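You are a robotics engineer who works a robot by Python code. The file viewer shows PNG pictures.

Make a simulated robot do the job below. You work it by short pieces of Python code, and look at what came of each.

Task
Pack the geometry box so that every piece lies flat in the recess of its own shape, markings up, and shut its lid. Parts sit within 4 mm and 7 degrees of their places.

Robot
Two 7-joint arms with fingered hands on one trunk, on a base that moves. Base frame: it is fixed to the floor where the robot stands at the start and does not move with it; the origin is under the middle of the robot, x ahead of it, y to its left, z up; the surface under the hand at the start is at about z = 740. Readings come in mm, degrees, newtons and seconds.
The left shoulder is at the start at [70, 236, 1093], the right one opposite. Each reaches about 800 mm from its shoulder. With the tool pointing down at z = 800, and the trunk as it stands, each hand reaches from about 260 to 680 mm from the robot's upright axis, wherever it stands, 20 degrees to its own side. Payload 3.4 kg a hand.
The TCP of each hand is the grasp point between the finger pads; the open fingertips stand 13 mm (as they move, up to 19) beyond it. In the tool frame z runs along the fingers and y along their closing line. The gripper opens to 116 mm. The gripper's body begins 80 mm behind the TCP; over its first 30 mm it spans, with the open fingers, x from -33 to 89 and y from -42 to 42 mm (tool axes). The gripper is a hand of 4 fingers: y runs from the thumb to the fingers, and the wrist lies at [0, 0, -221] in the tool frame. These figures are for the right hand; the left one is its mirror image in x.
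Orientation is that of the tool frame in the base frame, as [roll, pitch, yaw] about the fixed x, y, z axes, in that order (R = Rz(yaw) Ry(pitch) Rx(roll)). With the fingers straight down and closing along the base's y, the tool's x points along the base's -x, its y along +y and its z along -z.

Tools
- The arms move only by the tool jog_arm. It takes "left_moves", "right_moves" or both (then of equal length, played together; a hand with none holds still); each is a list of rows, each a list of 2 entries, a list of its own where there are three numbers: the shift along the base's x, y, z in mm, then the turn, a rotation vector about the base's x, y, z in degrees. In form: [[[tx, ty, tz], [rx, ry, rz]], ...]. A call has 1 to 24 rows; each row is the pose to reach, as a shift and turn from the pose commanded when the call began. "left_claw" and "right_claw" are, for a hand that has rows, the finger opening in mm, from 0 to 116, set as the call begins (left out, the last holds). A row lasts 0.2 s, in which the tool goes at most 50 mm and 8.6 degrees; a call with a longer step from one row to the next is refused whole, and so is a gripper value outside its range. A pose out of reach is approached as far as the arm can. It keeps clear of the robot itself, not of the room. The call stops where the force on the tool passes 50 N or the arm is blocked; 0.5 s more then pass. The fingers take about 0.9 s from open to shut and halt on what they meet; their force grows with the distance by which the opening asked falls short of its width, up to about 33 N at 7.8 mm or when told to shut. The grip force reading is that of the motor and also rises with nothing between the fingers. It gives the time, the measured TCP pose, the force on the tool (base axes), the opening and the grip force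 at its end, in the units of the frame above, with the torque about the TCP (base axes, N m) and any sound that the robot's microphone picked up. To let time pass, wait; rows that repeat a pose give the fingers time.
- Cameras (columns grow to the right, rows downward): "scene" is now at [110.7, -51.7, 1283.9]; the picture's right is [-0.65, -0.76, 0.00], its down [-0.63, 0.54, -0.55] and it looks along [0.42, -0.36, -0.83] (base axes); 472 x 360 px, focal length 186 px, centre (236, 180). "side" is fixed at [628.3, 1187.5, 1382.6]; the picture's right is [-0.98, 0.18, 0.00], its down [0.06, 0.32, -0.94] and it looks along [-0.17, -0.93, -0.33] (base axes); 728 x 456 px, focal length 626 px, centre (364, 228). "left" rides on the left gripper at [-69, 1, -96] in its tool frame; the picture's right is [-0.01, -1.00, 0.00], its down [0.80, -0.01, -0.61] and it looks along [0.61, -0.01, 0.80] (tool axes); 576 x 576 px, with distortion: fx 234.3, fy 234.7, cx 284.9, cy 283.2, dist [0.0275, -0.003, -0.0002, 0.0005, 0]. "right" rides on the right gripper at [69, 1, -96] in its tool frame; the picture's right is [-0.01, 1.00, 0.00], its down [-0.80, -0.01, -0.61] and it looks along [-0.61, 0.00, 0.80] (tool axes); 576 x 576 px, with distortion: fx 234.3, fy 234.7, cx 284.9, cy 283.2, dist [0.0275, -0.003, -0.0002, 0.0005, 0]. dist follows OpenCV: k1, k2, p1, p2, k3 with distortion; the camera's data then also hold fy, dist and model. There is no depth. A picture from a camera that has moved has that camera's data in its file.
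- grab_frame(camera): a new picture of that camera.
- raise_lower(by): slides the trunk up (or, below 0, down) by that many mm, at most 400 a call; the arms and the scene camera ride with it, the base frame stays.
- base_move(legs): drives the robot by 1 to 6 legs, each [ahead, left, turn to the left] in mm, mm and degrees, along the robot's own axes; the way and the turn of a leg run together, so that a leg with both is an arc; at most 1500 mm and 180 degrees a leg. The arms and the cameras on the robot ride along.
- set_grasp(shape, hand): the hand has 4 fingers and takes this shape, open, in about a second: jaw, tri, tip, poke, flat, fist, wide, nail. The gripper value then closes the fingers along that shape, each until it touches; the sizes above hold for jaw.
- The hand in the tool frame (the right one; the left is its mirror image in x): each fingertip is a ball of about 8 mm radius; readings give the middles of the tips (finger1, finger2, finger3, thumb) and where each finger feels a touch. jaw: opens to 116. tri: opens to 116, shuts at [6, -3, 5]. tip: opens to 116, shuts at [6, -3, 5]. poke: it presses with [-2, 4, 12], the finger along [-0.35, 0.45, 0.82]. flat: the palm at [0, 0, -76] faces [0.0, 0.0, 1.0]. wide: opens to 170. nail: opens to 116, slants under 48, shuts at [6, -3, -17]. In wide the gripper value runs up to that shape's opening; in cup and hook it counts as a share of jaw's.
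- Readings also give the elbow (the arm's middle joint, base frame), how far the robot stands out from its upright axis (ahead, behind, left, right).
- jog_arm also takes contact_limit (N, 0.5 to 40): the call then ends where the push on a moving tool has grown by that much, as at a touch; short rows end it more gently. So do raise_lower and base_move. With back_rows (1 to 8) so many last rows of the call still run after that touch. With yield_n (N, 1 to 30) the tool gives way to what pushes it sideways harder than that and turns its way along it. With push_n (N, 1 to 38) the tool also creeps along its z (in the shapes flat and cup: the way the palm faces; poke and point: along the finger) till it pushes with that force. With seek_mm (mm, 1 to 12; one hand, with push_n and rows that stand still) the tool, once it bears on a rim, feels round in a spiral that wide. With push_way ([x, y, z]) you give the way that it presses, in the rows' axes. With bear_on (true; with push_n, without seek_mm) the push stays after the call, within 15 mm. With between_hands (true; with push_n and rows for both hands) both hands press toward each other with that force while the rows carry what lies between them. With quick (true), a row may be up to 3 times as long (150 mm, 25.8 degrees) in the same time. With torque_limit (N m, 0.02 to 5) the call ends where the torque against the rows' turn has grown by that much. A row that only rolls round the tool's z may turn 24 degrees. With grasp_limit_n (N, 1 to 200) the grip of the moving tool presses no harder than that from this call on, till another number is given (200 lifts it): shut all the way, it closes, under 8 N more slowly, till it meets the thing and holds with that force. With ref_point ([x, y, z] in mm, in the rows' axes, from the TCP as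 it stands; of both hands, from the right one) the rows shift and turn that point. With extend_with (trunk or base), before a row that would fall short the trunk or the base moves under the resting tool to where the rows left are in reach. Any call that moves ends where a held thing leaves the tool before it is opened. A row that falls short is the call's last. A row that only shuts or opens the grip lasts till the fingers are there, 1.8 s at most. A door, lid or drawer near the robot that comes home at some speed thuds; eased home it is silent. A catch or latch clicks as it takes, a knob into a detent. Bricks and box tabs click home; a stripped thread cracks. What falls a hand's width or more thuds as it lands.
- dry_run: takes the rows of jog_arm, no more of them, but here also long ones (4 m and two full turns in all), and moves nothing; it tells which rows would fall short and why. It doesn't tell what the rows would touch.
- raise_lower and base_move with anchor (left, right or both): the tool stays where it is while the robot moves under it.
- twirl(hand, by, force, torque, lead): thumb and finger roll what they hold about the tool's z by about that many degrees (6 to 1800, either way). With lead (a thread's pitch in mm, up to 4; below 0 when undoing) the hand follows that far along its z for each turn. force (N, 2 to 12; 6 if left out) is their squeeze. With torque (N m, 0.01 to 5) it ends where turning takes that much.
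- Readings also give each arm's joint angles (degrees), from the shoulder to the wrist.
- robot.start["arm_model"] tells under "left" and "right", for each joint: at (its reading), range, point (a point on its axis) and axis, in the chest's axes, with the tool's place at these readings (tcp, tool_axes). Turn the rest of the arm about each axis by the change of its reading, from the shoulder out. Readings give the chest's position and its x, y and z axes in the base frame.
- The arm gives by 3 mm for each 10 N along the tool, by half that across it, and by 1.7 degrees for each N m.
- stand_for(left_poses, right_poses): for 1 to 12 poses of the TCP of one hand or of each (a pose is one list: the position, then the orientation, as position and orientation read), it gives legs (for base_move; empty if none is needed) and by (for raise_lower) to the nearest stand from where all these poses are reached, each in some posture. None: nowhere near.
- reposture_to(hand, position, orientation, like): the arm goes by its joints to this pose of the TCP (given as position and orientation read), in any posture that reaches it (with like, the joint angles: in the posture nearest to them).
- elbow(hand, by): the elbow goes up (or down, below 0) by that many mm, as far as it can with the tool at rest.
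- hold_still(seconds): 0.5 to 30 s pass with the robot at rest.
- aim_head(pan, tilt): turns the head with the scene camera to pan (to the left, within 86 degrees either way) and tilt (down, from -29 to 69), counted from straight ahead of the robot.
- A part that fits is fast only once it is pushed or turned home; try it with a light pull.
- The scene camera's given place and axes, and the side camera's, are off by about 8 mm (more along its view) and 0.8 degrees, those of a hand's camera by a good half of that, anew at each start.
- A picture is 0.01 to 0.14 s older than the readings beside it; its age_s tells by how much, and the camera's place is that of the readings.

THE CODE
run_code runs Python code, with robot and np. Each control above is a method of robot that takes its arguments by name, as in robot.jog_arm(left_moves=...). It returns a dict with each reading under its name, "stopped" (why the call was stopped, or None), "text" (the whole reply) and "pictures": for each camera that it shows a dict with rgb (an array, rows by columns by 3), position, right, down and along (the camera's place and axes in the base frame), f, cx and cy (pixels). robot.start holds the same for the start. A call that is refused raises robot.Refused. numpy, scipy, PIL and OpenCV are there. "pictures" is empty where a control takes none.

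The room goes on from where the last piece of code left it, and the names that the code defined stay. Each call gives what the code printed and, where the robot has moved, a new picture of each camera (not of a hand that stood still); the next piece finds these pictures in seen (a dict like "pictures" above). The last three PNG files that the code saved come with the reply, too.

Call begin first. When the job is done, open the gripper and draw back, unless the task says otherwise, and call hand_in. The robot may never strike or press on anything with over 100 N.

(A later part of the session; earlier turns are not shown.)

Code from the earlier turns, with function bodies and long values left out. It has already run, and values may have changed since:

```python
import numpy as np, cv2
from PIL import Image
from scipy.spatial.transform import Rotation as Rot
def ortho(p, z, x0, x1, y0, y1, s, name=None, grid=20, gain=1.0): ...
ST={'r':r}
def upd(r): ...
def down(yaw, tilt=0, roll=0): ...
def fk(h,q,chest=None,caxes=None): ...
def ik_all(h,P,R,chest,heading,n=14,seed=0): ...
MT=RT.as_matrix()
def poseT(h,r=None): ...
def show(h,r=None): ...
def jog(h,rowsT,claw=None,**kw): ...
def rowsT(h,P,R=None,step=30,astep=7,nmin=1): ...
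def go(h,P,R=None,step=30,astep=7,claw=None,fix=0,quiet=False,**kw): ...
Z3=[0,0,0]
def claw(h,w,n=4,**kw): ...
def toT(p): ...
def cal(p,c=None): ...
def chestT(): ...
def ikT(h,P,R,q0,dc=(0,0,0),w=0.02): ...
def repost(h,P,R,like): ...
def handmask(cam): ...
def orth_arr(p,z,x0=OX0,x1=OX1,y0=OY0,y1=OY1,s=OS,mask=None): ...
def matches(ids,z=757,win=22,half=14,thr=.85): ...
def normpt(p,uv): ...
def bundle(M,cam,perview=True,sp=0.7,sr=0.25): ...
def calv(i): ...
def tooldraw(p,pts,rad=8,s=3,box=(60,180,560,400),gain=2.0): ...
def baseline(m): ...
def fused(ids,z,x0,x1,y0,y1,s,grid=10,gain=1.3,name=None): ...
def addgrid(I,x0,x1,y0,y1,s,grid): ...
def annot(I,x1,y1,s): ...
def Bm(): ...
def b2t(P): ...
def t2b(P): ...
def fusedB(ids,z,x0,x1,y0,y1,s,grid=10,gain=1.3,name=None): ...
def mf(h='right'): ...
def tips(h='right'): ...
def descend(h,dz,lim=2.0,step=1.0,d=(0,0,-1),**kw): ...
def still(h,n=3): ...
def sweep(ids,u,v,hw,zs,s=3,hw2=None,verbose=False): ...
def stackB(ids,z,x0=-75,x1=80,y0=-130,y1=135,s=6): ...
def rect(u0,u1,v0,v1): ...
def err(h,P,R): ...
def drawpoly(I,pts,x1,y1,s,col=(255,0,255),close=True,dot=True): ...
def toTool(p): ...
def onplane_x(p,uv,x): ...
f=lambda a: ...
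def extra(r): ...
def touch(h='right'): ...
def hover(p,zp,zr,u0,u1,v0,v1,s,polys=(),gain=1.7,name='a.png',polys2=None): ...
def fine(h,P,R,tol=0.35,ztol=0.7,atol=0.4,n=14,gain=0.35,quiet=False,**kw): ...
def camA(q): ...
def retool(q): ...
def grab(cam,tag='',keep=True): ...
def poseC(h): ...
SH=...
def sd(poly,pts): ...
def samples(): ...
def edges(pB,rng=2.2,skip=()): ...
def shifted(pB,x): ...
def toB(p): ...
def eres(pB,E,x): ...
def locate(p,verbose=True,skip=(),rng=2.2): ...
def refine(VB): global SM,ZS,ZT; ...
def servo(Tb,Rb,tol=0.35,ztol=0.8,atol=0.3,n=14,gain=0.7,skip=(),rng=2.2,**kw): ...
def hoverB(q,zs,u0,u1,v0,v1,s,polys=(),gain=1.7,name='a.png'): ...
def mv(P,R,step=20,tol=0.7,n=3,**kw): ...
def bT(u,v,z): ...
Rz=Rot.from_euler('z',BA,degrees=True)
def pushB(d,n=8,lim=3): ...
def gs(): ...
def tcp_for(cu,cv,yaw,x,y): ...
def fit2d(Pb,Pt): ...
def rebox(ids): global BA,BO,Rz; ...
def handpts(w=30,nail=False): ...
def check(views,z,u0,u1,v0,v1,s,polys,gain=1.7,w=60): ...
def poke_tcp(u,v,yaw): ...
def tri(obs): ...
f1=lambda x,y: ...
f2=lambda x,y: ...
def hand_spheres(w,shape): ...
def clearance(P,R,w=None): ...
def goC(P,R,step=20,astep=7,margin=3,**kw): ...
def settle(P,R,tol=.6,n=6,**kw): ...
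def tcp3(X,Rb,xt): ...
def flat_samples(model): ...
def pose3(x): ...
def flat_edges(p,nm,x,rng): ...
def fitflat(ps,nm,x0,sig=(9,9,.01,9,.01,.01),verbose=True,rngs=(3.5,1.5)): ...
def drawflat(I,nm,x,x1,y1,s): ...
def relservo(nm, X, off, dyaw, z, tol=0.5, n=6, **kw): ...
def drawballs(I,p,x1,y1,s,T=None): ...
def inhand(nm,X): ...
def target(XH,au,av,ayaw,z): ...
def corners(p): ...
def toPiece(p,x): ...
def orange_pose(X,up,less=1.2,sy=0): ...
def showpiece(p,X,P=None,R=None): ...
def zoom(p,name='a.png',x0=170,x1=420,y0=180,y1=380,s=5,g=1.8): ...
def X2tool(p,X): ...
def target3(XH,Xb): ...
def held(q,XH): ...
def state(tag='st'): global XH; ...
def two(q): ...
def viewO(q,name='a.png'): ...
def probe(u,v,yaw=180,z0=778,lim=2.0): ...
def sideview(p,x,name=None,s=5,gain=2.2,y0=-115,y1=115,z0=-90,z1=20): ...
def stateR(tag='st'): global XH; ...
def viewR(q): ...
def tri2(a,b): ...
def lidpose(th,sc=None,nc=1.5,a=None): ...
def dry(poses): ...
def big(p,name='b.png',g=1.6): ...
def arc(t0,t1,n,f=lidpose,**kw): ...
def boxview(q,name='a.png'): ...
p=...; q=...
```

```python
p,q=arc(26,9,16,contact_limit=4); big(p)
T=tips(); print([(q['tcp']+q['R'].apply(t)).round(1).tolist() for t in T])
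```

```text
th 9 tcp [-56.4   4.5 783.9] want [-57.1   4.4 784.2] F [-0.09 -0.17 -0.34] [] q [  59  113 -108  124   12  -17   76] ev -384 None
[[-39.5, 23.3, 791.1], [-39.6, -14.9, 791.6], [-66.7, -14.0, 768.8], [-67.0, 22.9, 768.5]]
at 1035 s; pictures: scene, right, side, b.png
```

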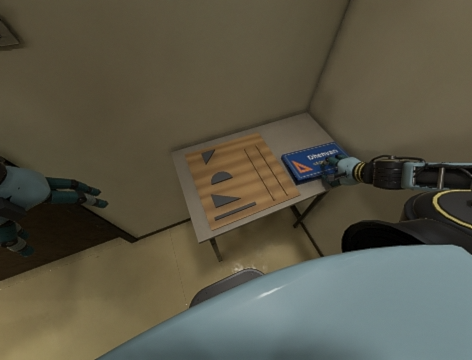

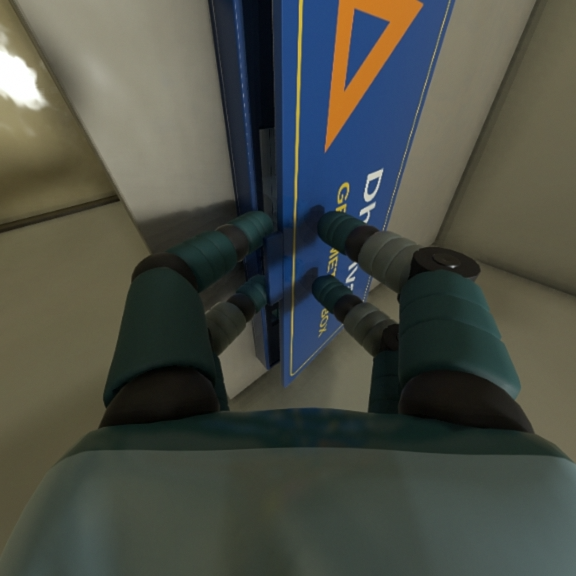

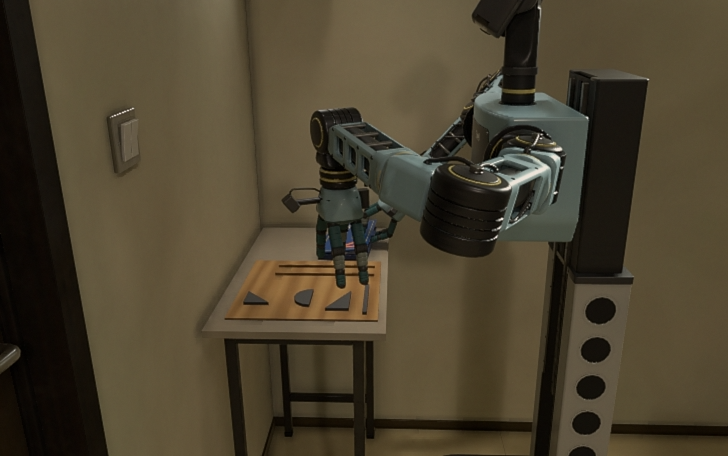

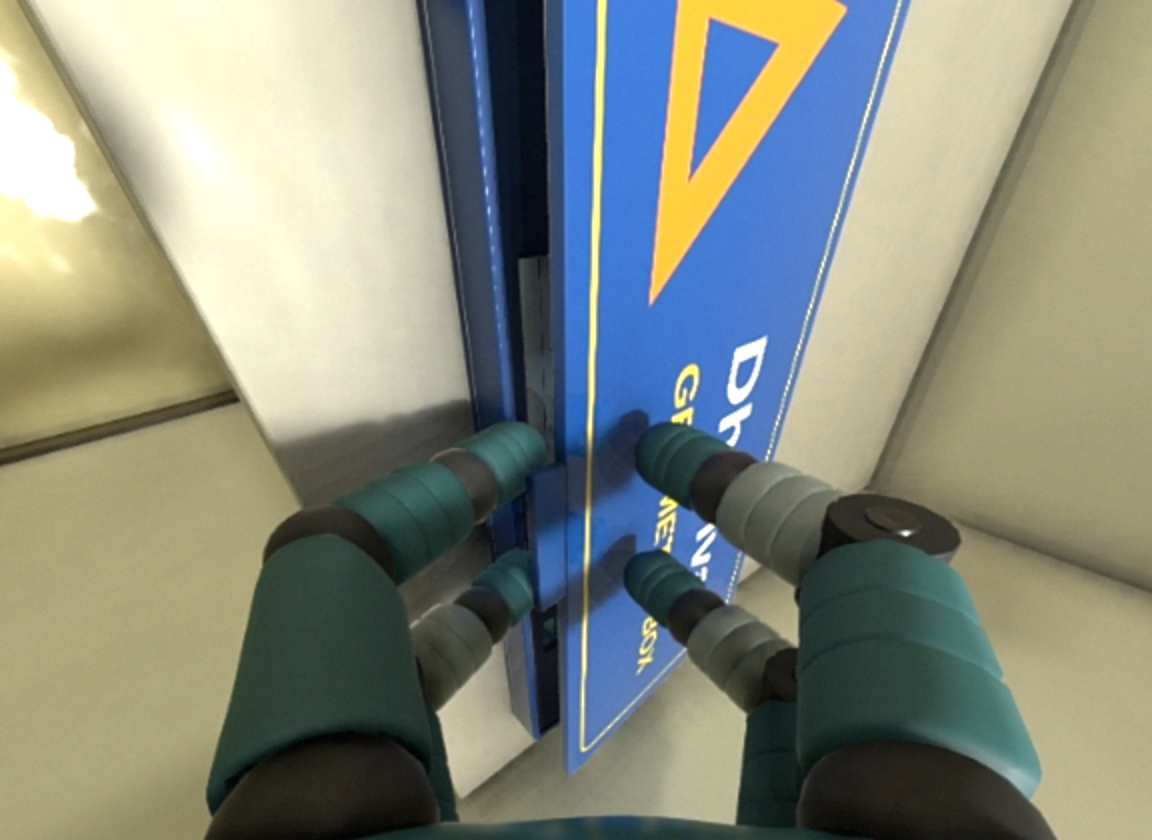

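```python
W=np.array([[0,0],[-4,0],[-6.5,-4.5],[-8,-9],[-9.5,-11.5],[-12,-12],[-17,-12]]); s=np.r_[0,np.cumsum(np.linalg.norm(np.diff(W,axis=0),axis=1))]
rows=[[Rz.apply([np.interp(t,s,W[:,0]),0,np.interp(t,s,W[:,1])]),Z3] for t in np.linspace(0,s[-1],23)[1:]]
r=jog('right',rows+[rows[-1]]*2,None,contact_limit=3); print(r['stopped'],mf(),touch(),[l for l in r['text'].split('\n') if 'sound' in l.lower() or 'hear' in l.lower()])
p=grab('right','lid'); q=toB(p); big(p); print([(q['tcp']+q['R'].apply(t)).round(1).tolist() for t in tips()]); print(r['text'][-500:])
```

```text
> heard: click
None [ 0.05  0.15 -0.24] [] ['heard: click']
[[-55.6, 23.4, 779.2], [-55.6, -14.8, 779.7], [-82.7, -13.9, 756.8], [-83.0, 23.0, 756.5]]
-17.5, 5.3], [18.4, -17.9, 5.1]]
right_joint angles: [64.2, 115.0, -114.8, 124.6, 5.5, -16.1, 78.7]
right_elbow: [-49.2, -383.9, 1167.7]
right joints allow a turn about the tool's z of: [170.0, -360.0]
trunk travel left (down, up): [-644.0, 296.0]
robot x, y, heading: [79.1, 95.1, -13.0]
stands out: [460.0, 263.0, 543.0, 557.0]
chest position: [83.8, 95.4, 1138.5]
chest axes: [[0.9739, -0.2269, -0.0012], [0.2269, 0.9739, 0.0005], [0.0011, -0.0008, 1.0]]
head pan, tilt: [-22.1, 58.0]
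heard: click
at 1040 s; pictures: scene, right, side, b.png
```

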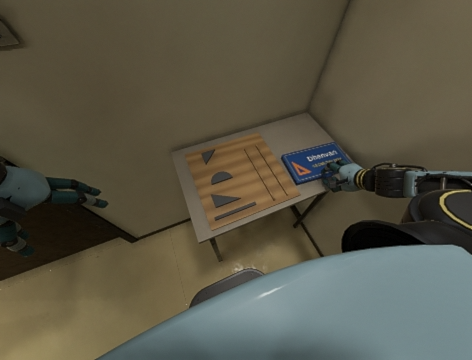

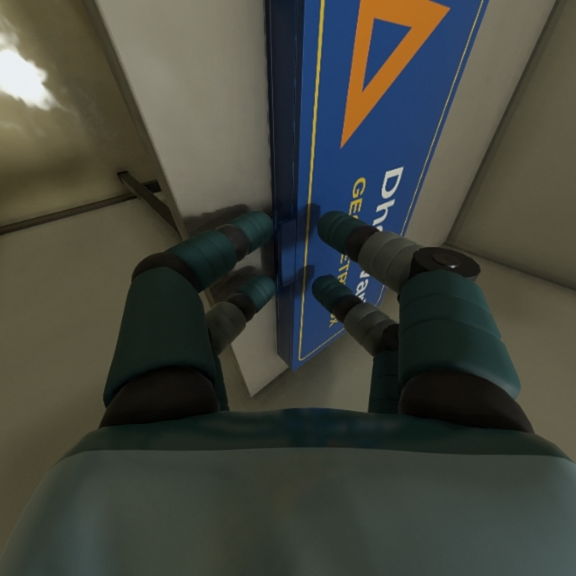

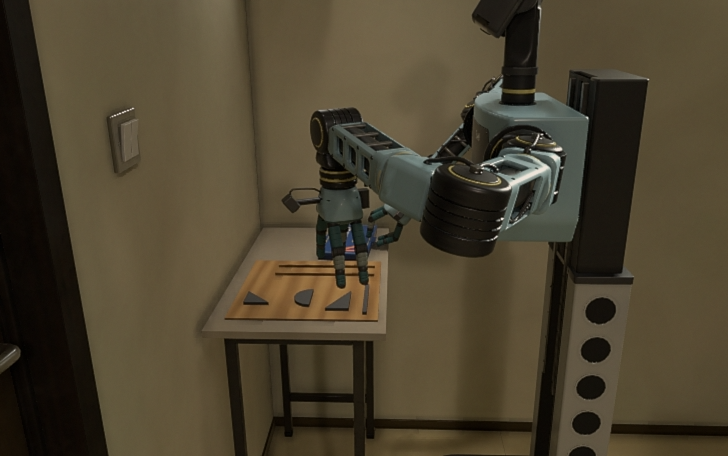

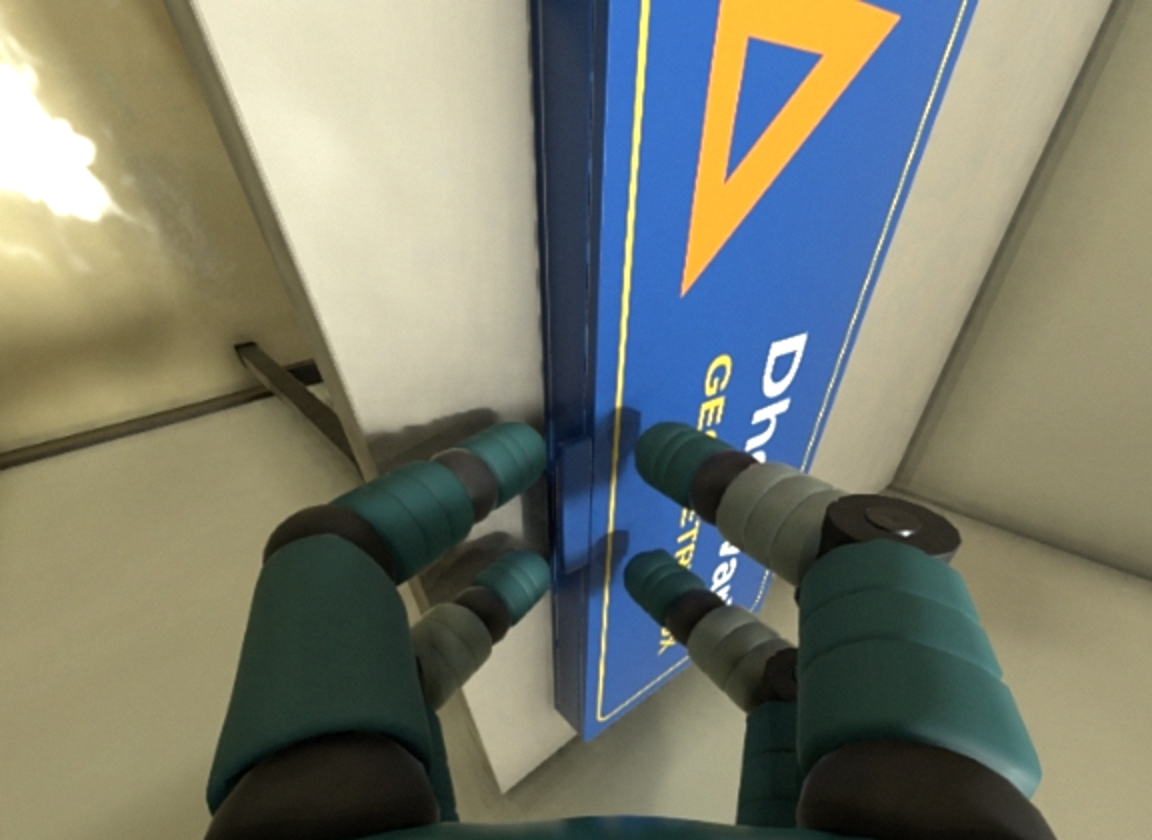

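```python
r=jog('right',[[Rz.apply([-4,0,0]),Z3],[Rz.apply([-7,0,6]),Z3],[Rz.apply([-8,0,16]),Z3],[Rz.apply([-8,0,28]),Z3],[Rz.apply([-6,0,38]),Z3]],None)
R15=Rot.from_euler('y',-12,degrees=True)*down(90)
r=mv(bT(-35,4.4,800),Rz*R15,step=8,n=1)
r=descend('right',24,2.5,step=1.2); print(mf(),touch())
if not r['stopped']: r=descend('right',8,2.5,step=.8); print(mf(),touch())
z0=toB(grab('right','press'))['tcp']
r=jog('right',[[Z3,Z3]]*8,None,push_n=6,push_way=[0,0,-1]); print(mf(),touch())
p=grab('right','press'); q=toB(p); print(z0.round(1),q['tcp'].round(1),[(q['tcp']+q['R'].apply(t)).round(1).tolist() for t in tips()]); big(p)
```

```text
at [ 424.8 -364.5  800. ] yaw 85.0 F [0.38 0.29 0.04] w 19.2 q [-14 121 -32 114 101 -25  20] ev -366 []
  > stopped in row 20 (right hand): the force on the tool changed by as much as was asked; the commanded pose now lies on the row's line, as far along as the tool got
[0.15 0.24 0.5 ] []
[-1.2  -0.79  4.76] ['right_touch: [-, -, [-19.9, -19.8, 13.6], [15.5, -18.8, 14.3]]']
[-35.3   3.7 780.5] [-35.    3.6 779.6] [[-16.8, 22.5, 778.4], [-16.3, -15.7, 778.7], [-50.9, -15.0, 770.7], [-52.1, 22.3, 771.2]]
at 1050 s; pictures: scene, right, side, b.png
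```

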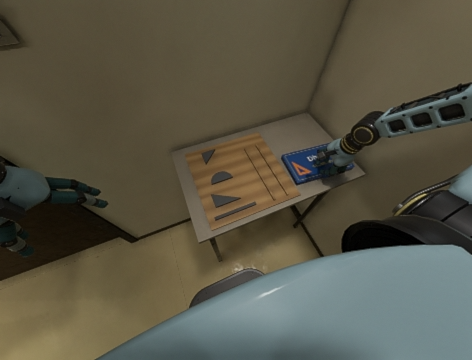

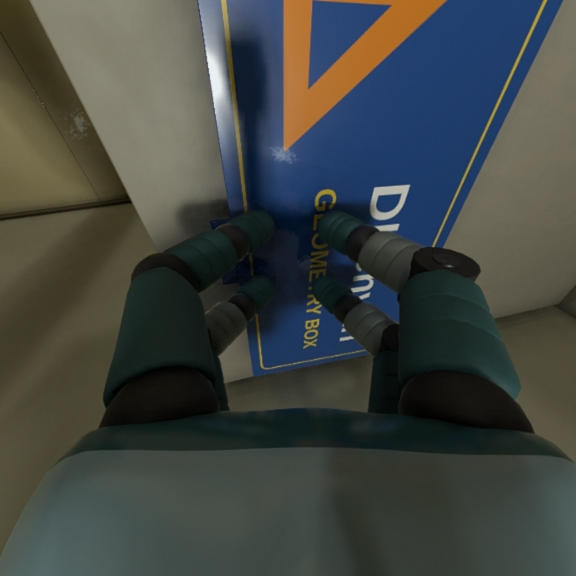

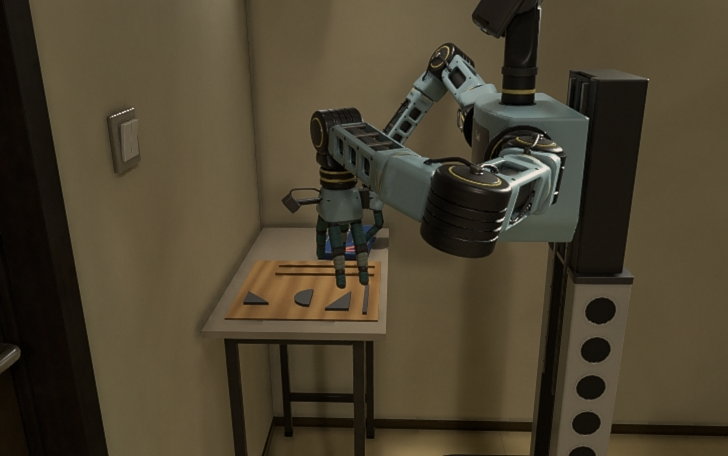

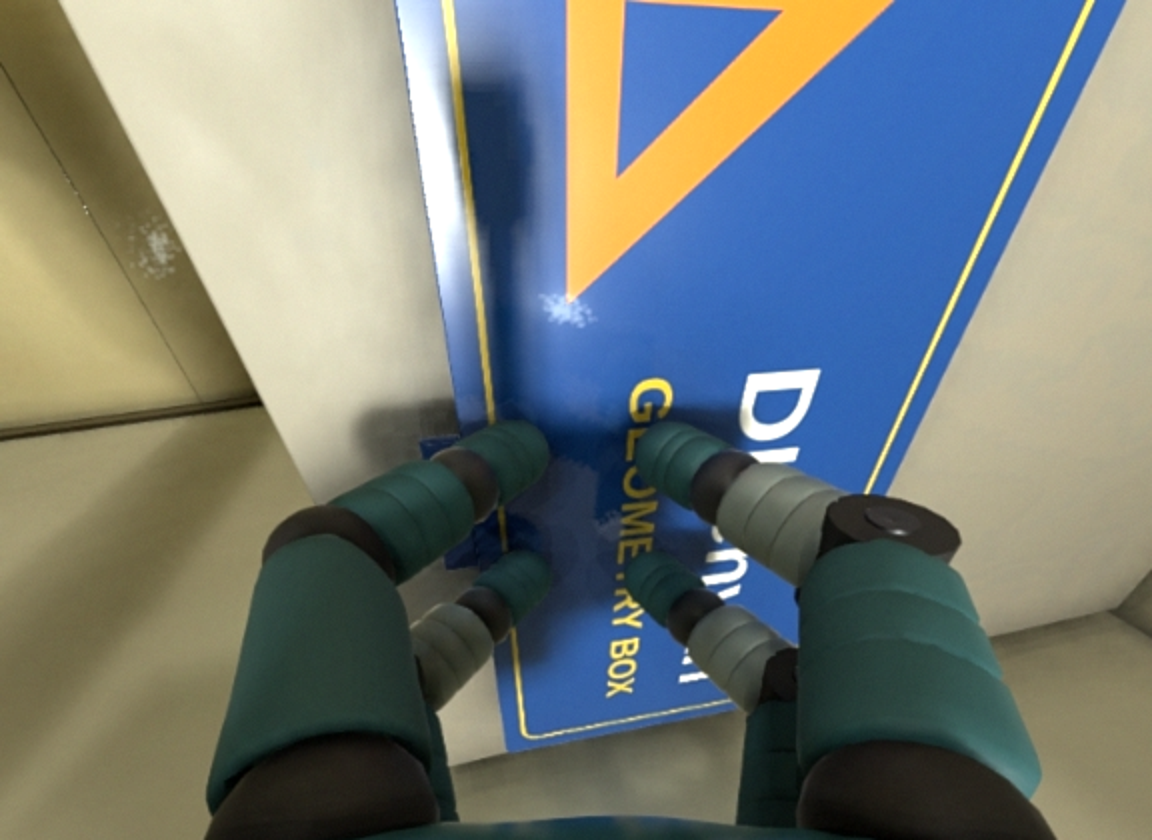

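```python
r=jog('right',[[[0,0,6*(i+1)],Z3] for i in range(6)],None)
r=mv(bT(-20,90,850),Rz*down(90),step=15,n=0,claw=116)
r=mv(bT(0,150,830),Rz*down(90),step=15,n=0)
p=grab('right','final1'); big(p,'b.png',1.8)
r=mv([420,-200,920],down(90),step=20,n=0)
p=grab('right','final2'); big(p,'c.png',1.5)
r=upd(robot.hold_still(seconds=2)); print(r['right_gripper_width'],r['left_gripper_width'],touch())
ps=grab('scene'); Image.fromarray(ps['rgb'][90:260,160:390]).resize((1150,850),Image.BICUBIC).save('a.png')
```

```text
at [ 448.4 -282.5  849.8] yaw 84.8 F [ 0.05 -0.19  0.2 ] w 115.9 q [-25 125  -6 114 111 -48  28] ev -344 []
at [ 473.9 -220.9  831. ] yaw 84.8 F [ 0.31 -0.44  0.5 ] w 115.9 q [-41 133   9 113 111 -44  38] ev -317 []
at [ 421.5 -200.5  917.6] yaw 90.1 F [ 1.6   0.18 -0.3 ] w 115.9 q [-13 130   0 129 114 -56  36] ev -332 []
115.9 115.9 []
at 1059 s; pictures: scene, right, side, b.png, c.png, a.png
```

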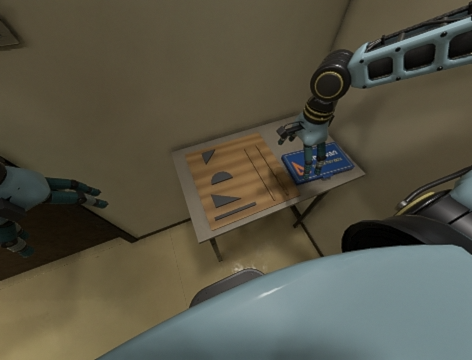

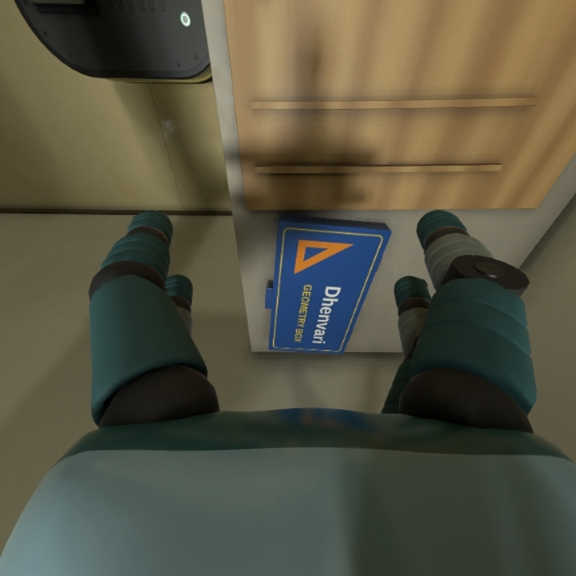

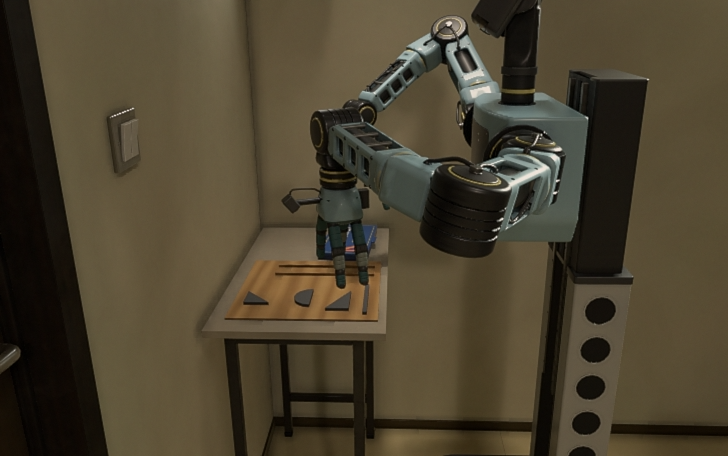

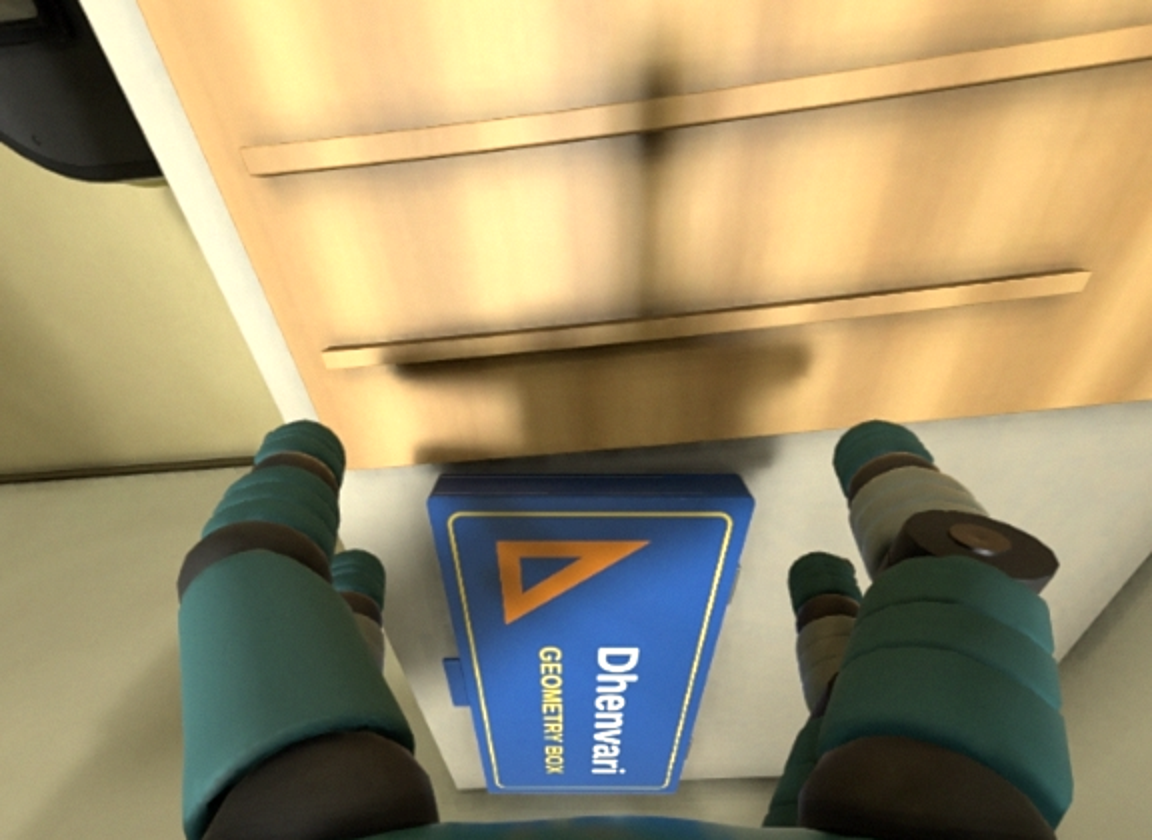

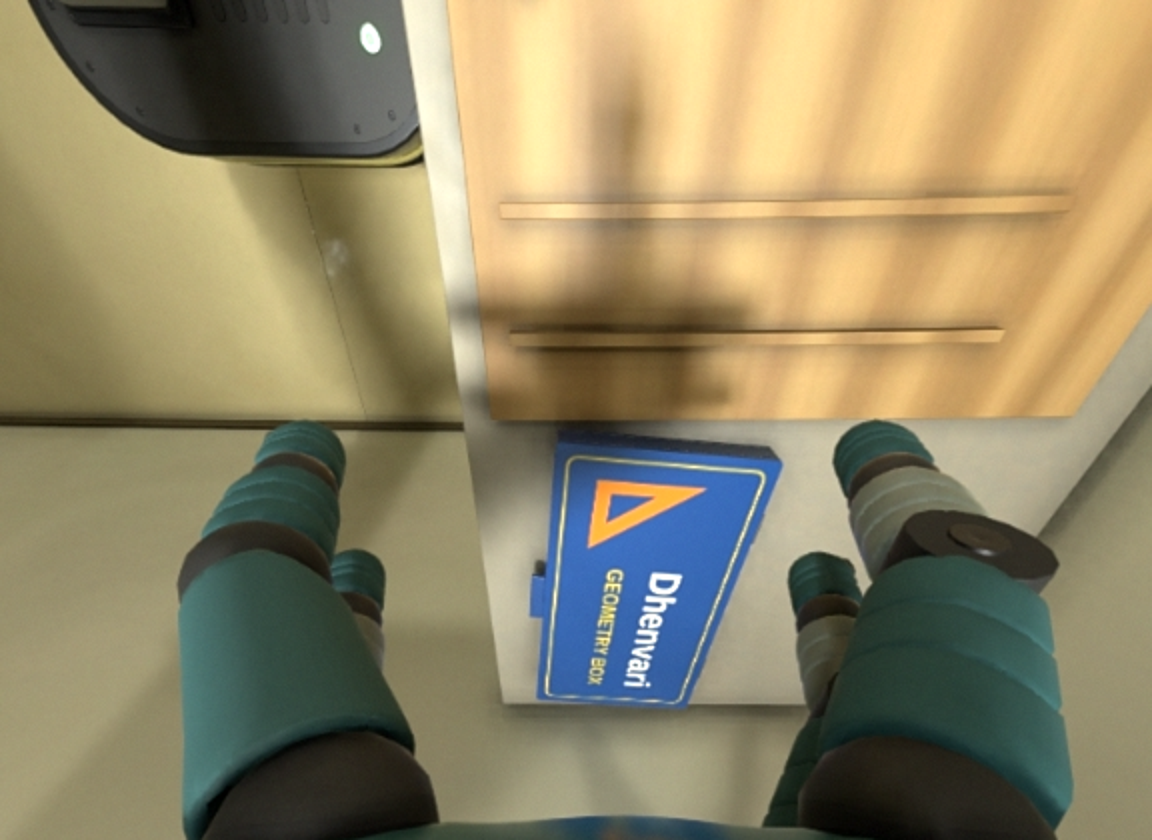

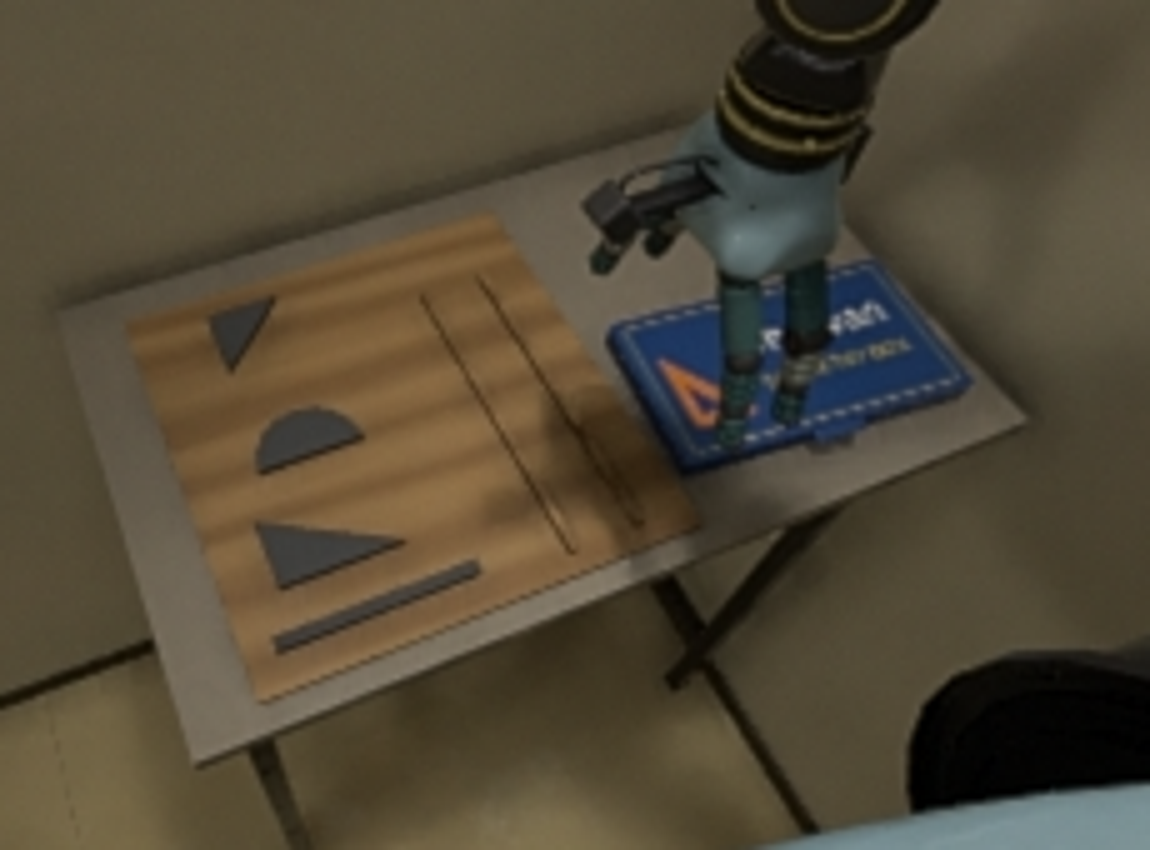

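Request:
hand_in()

```text
Handed in.
```

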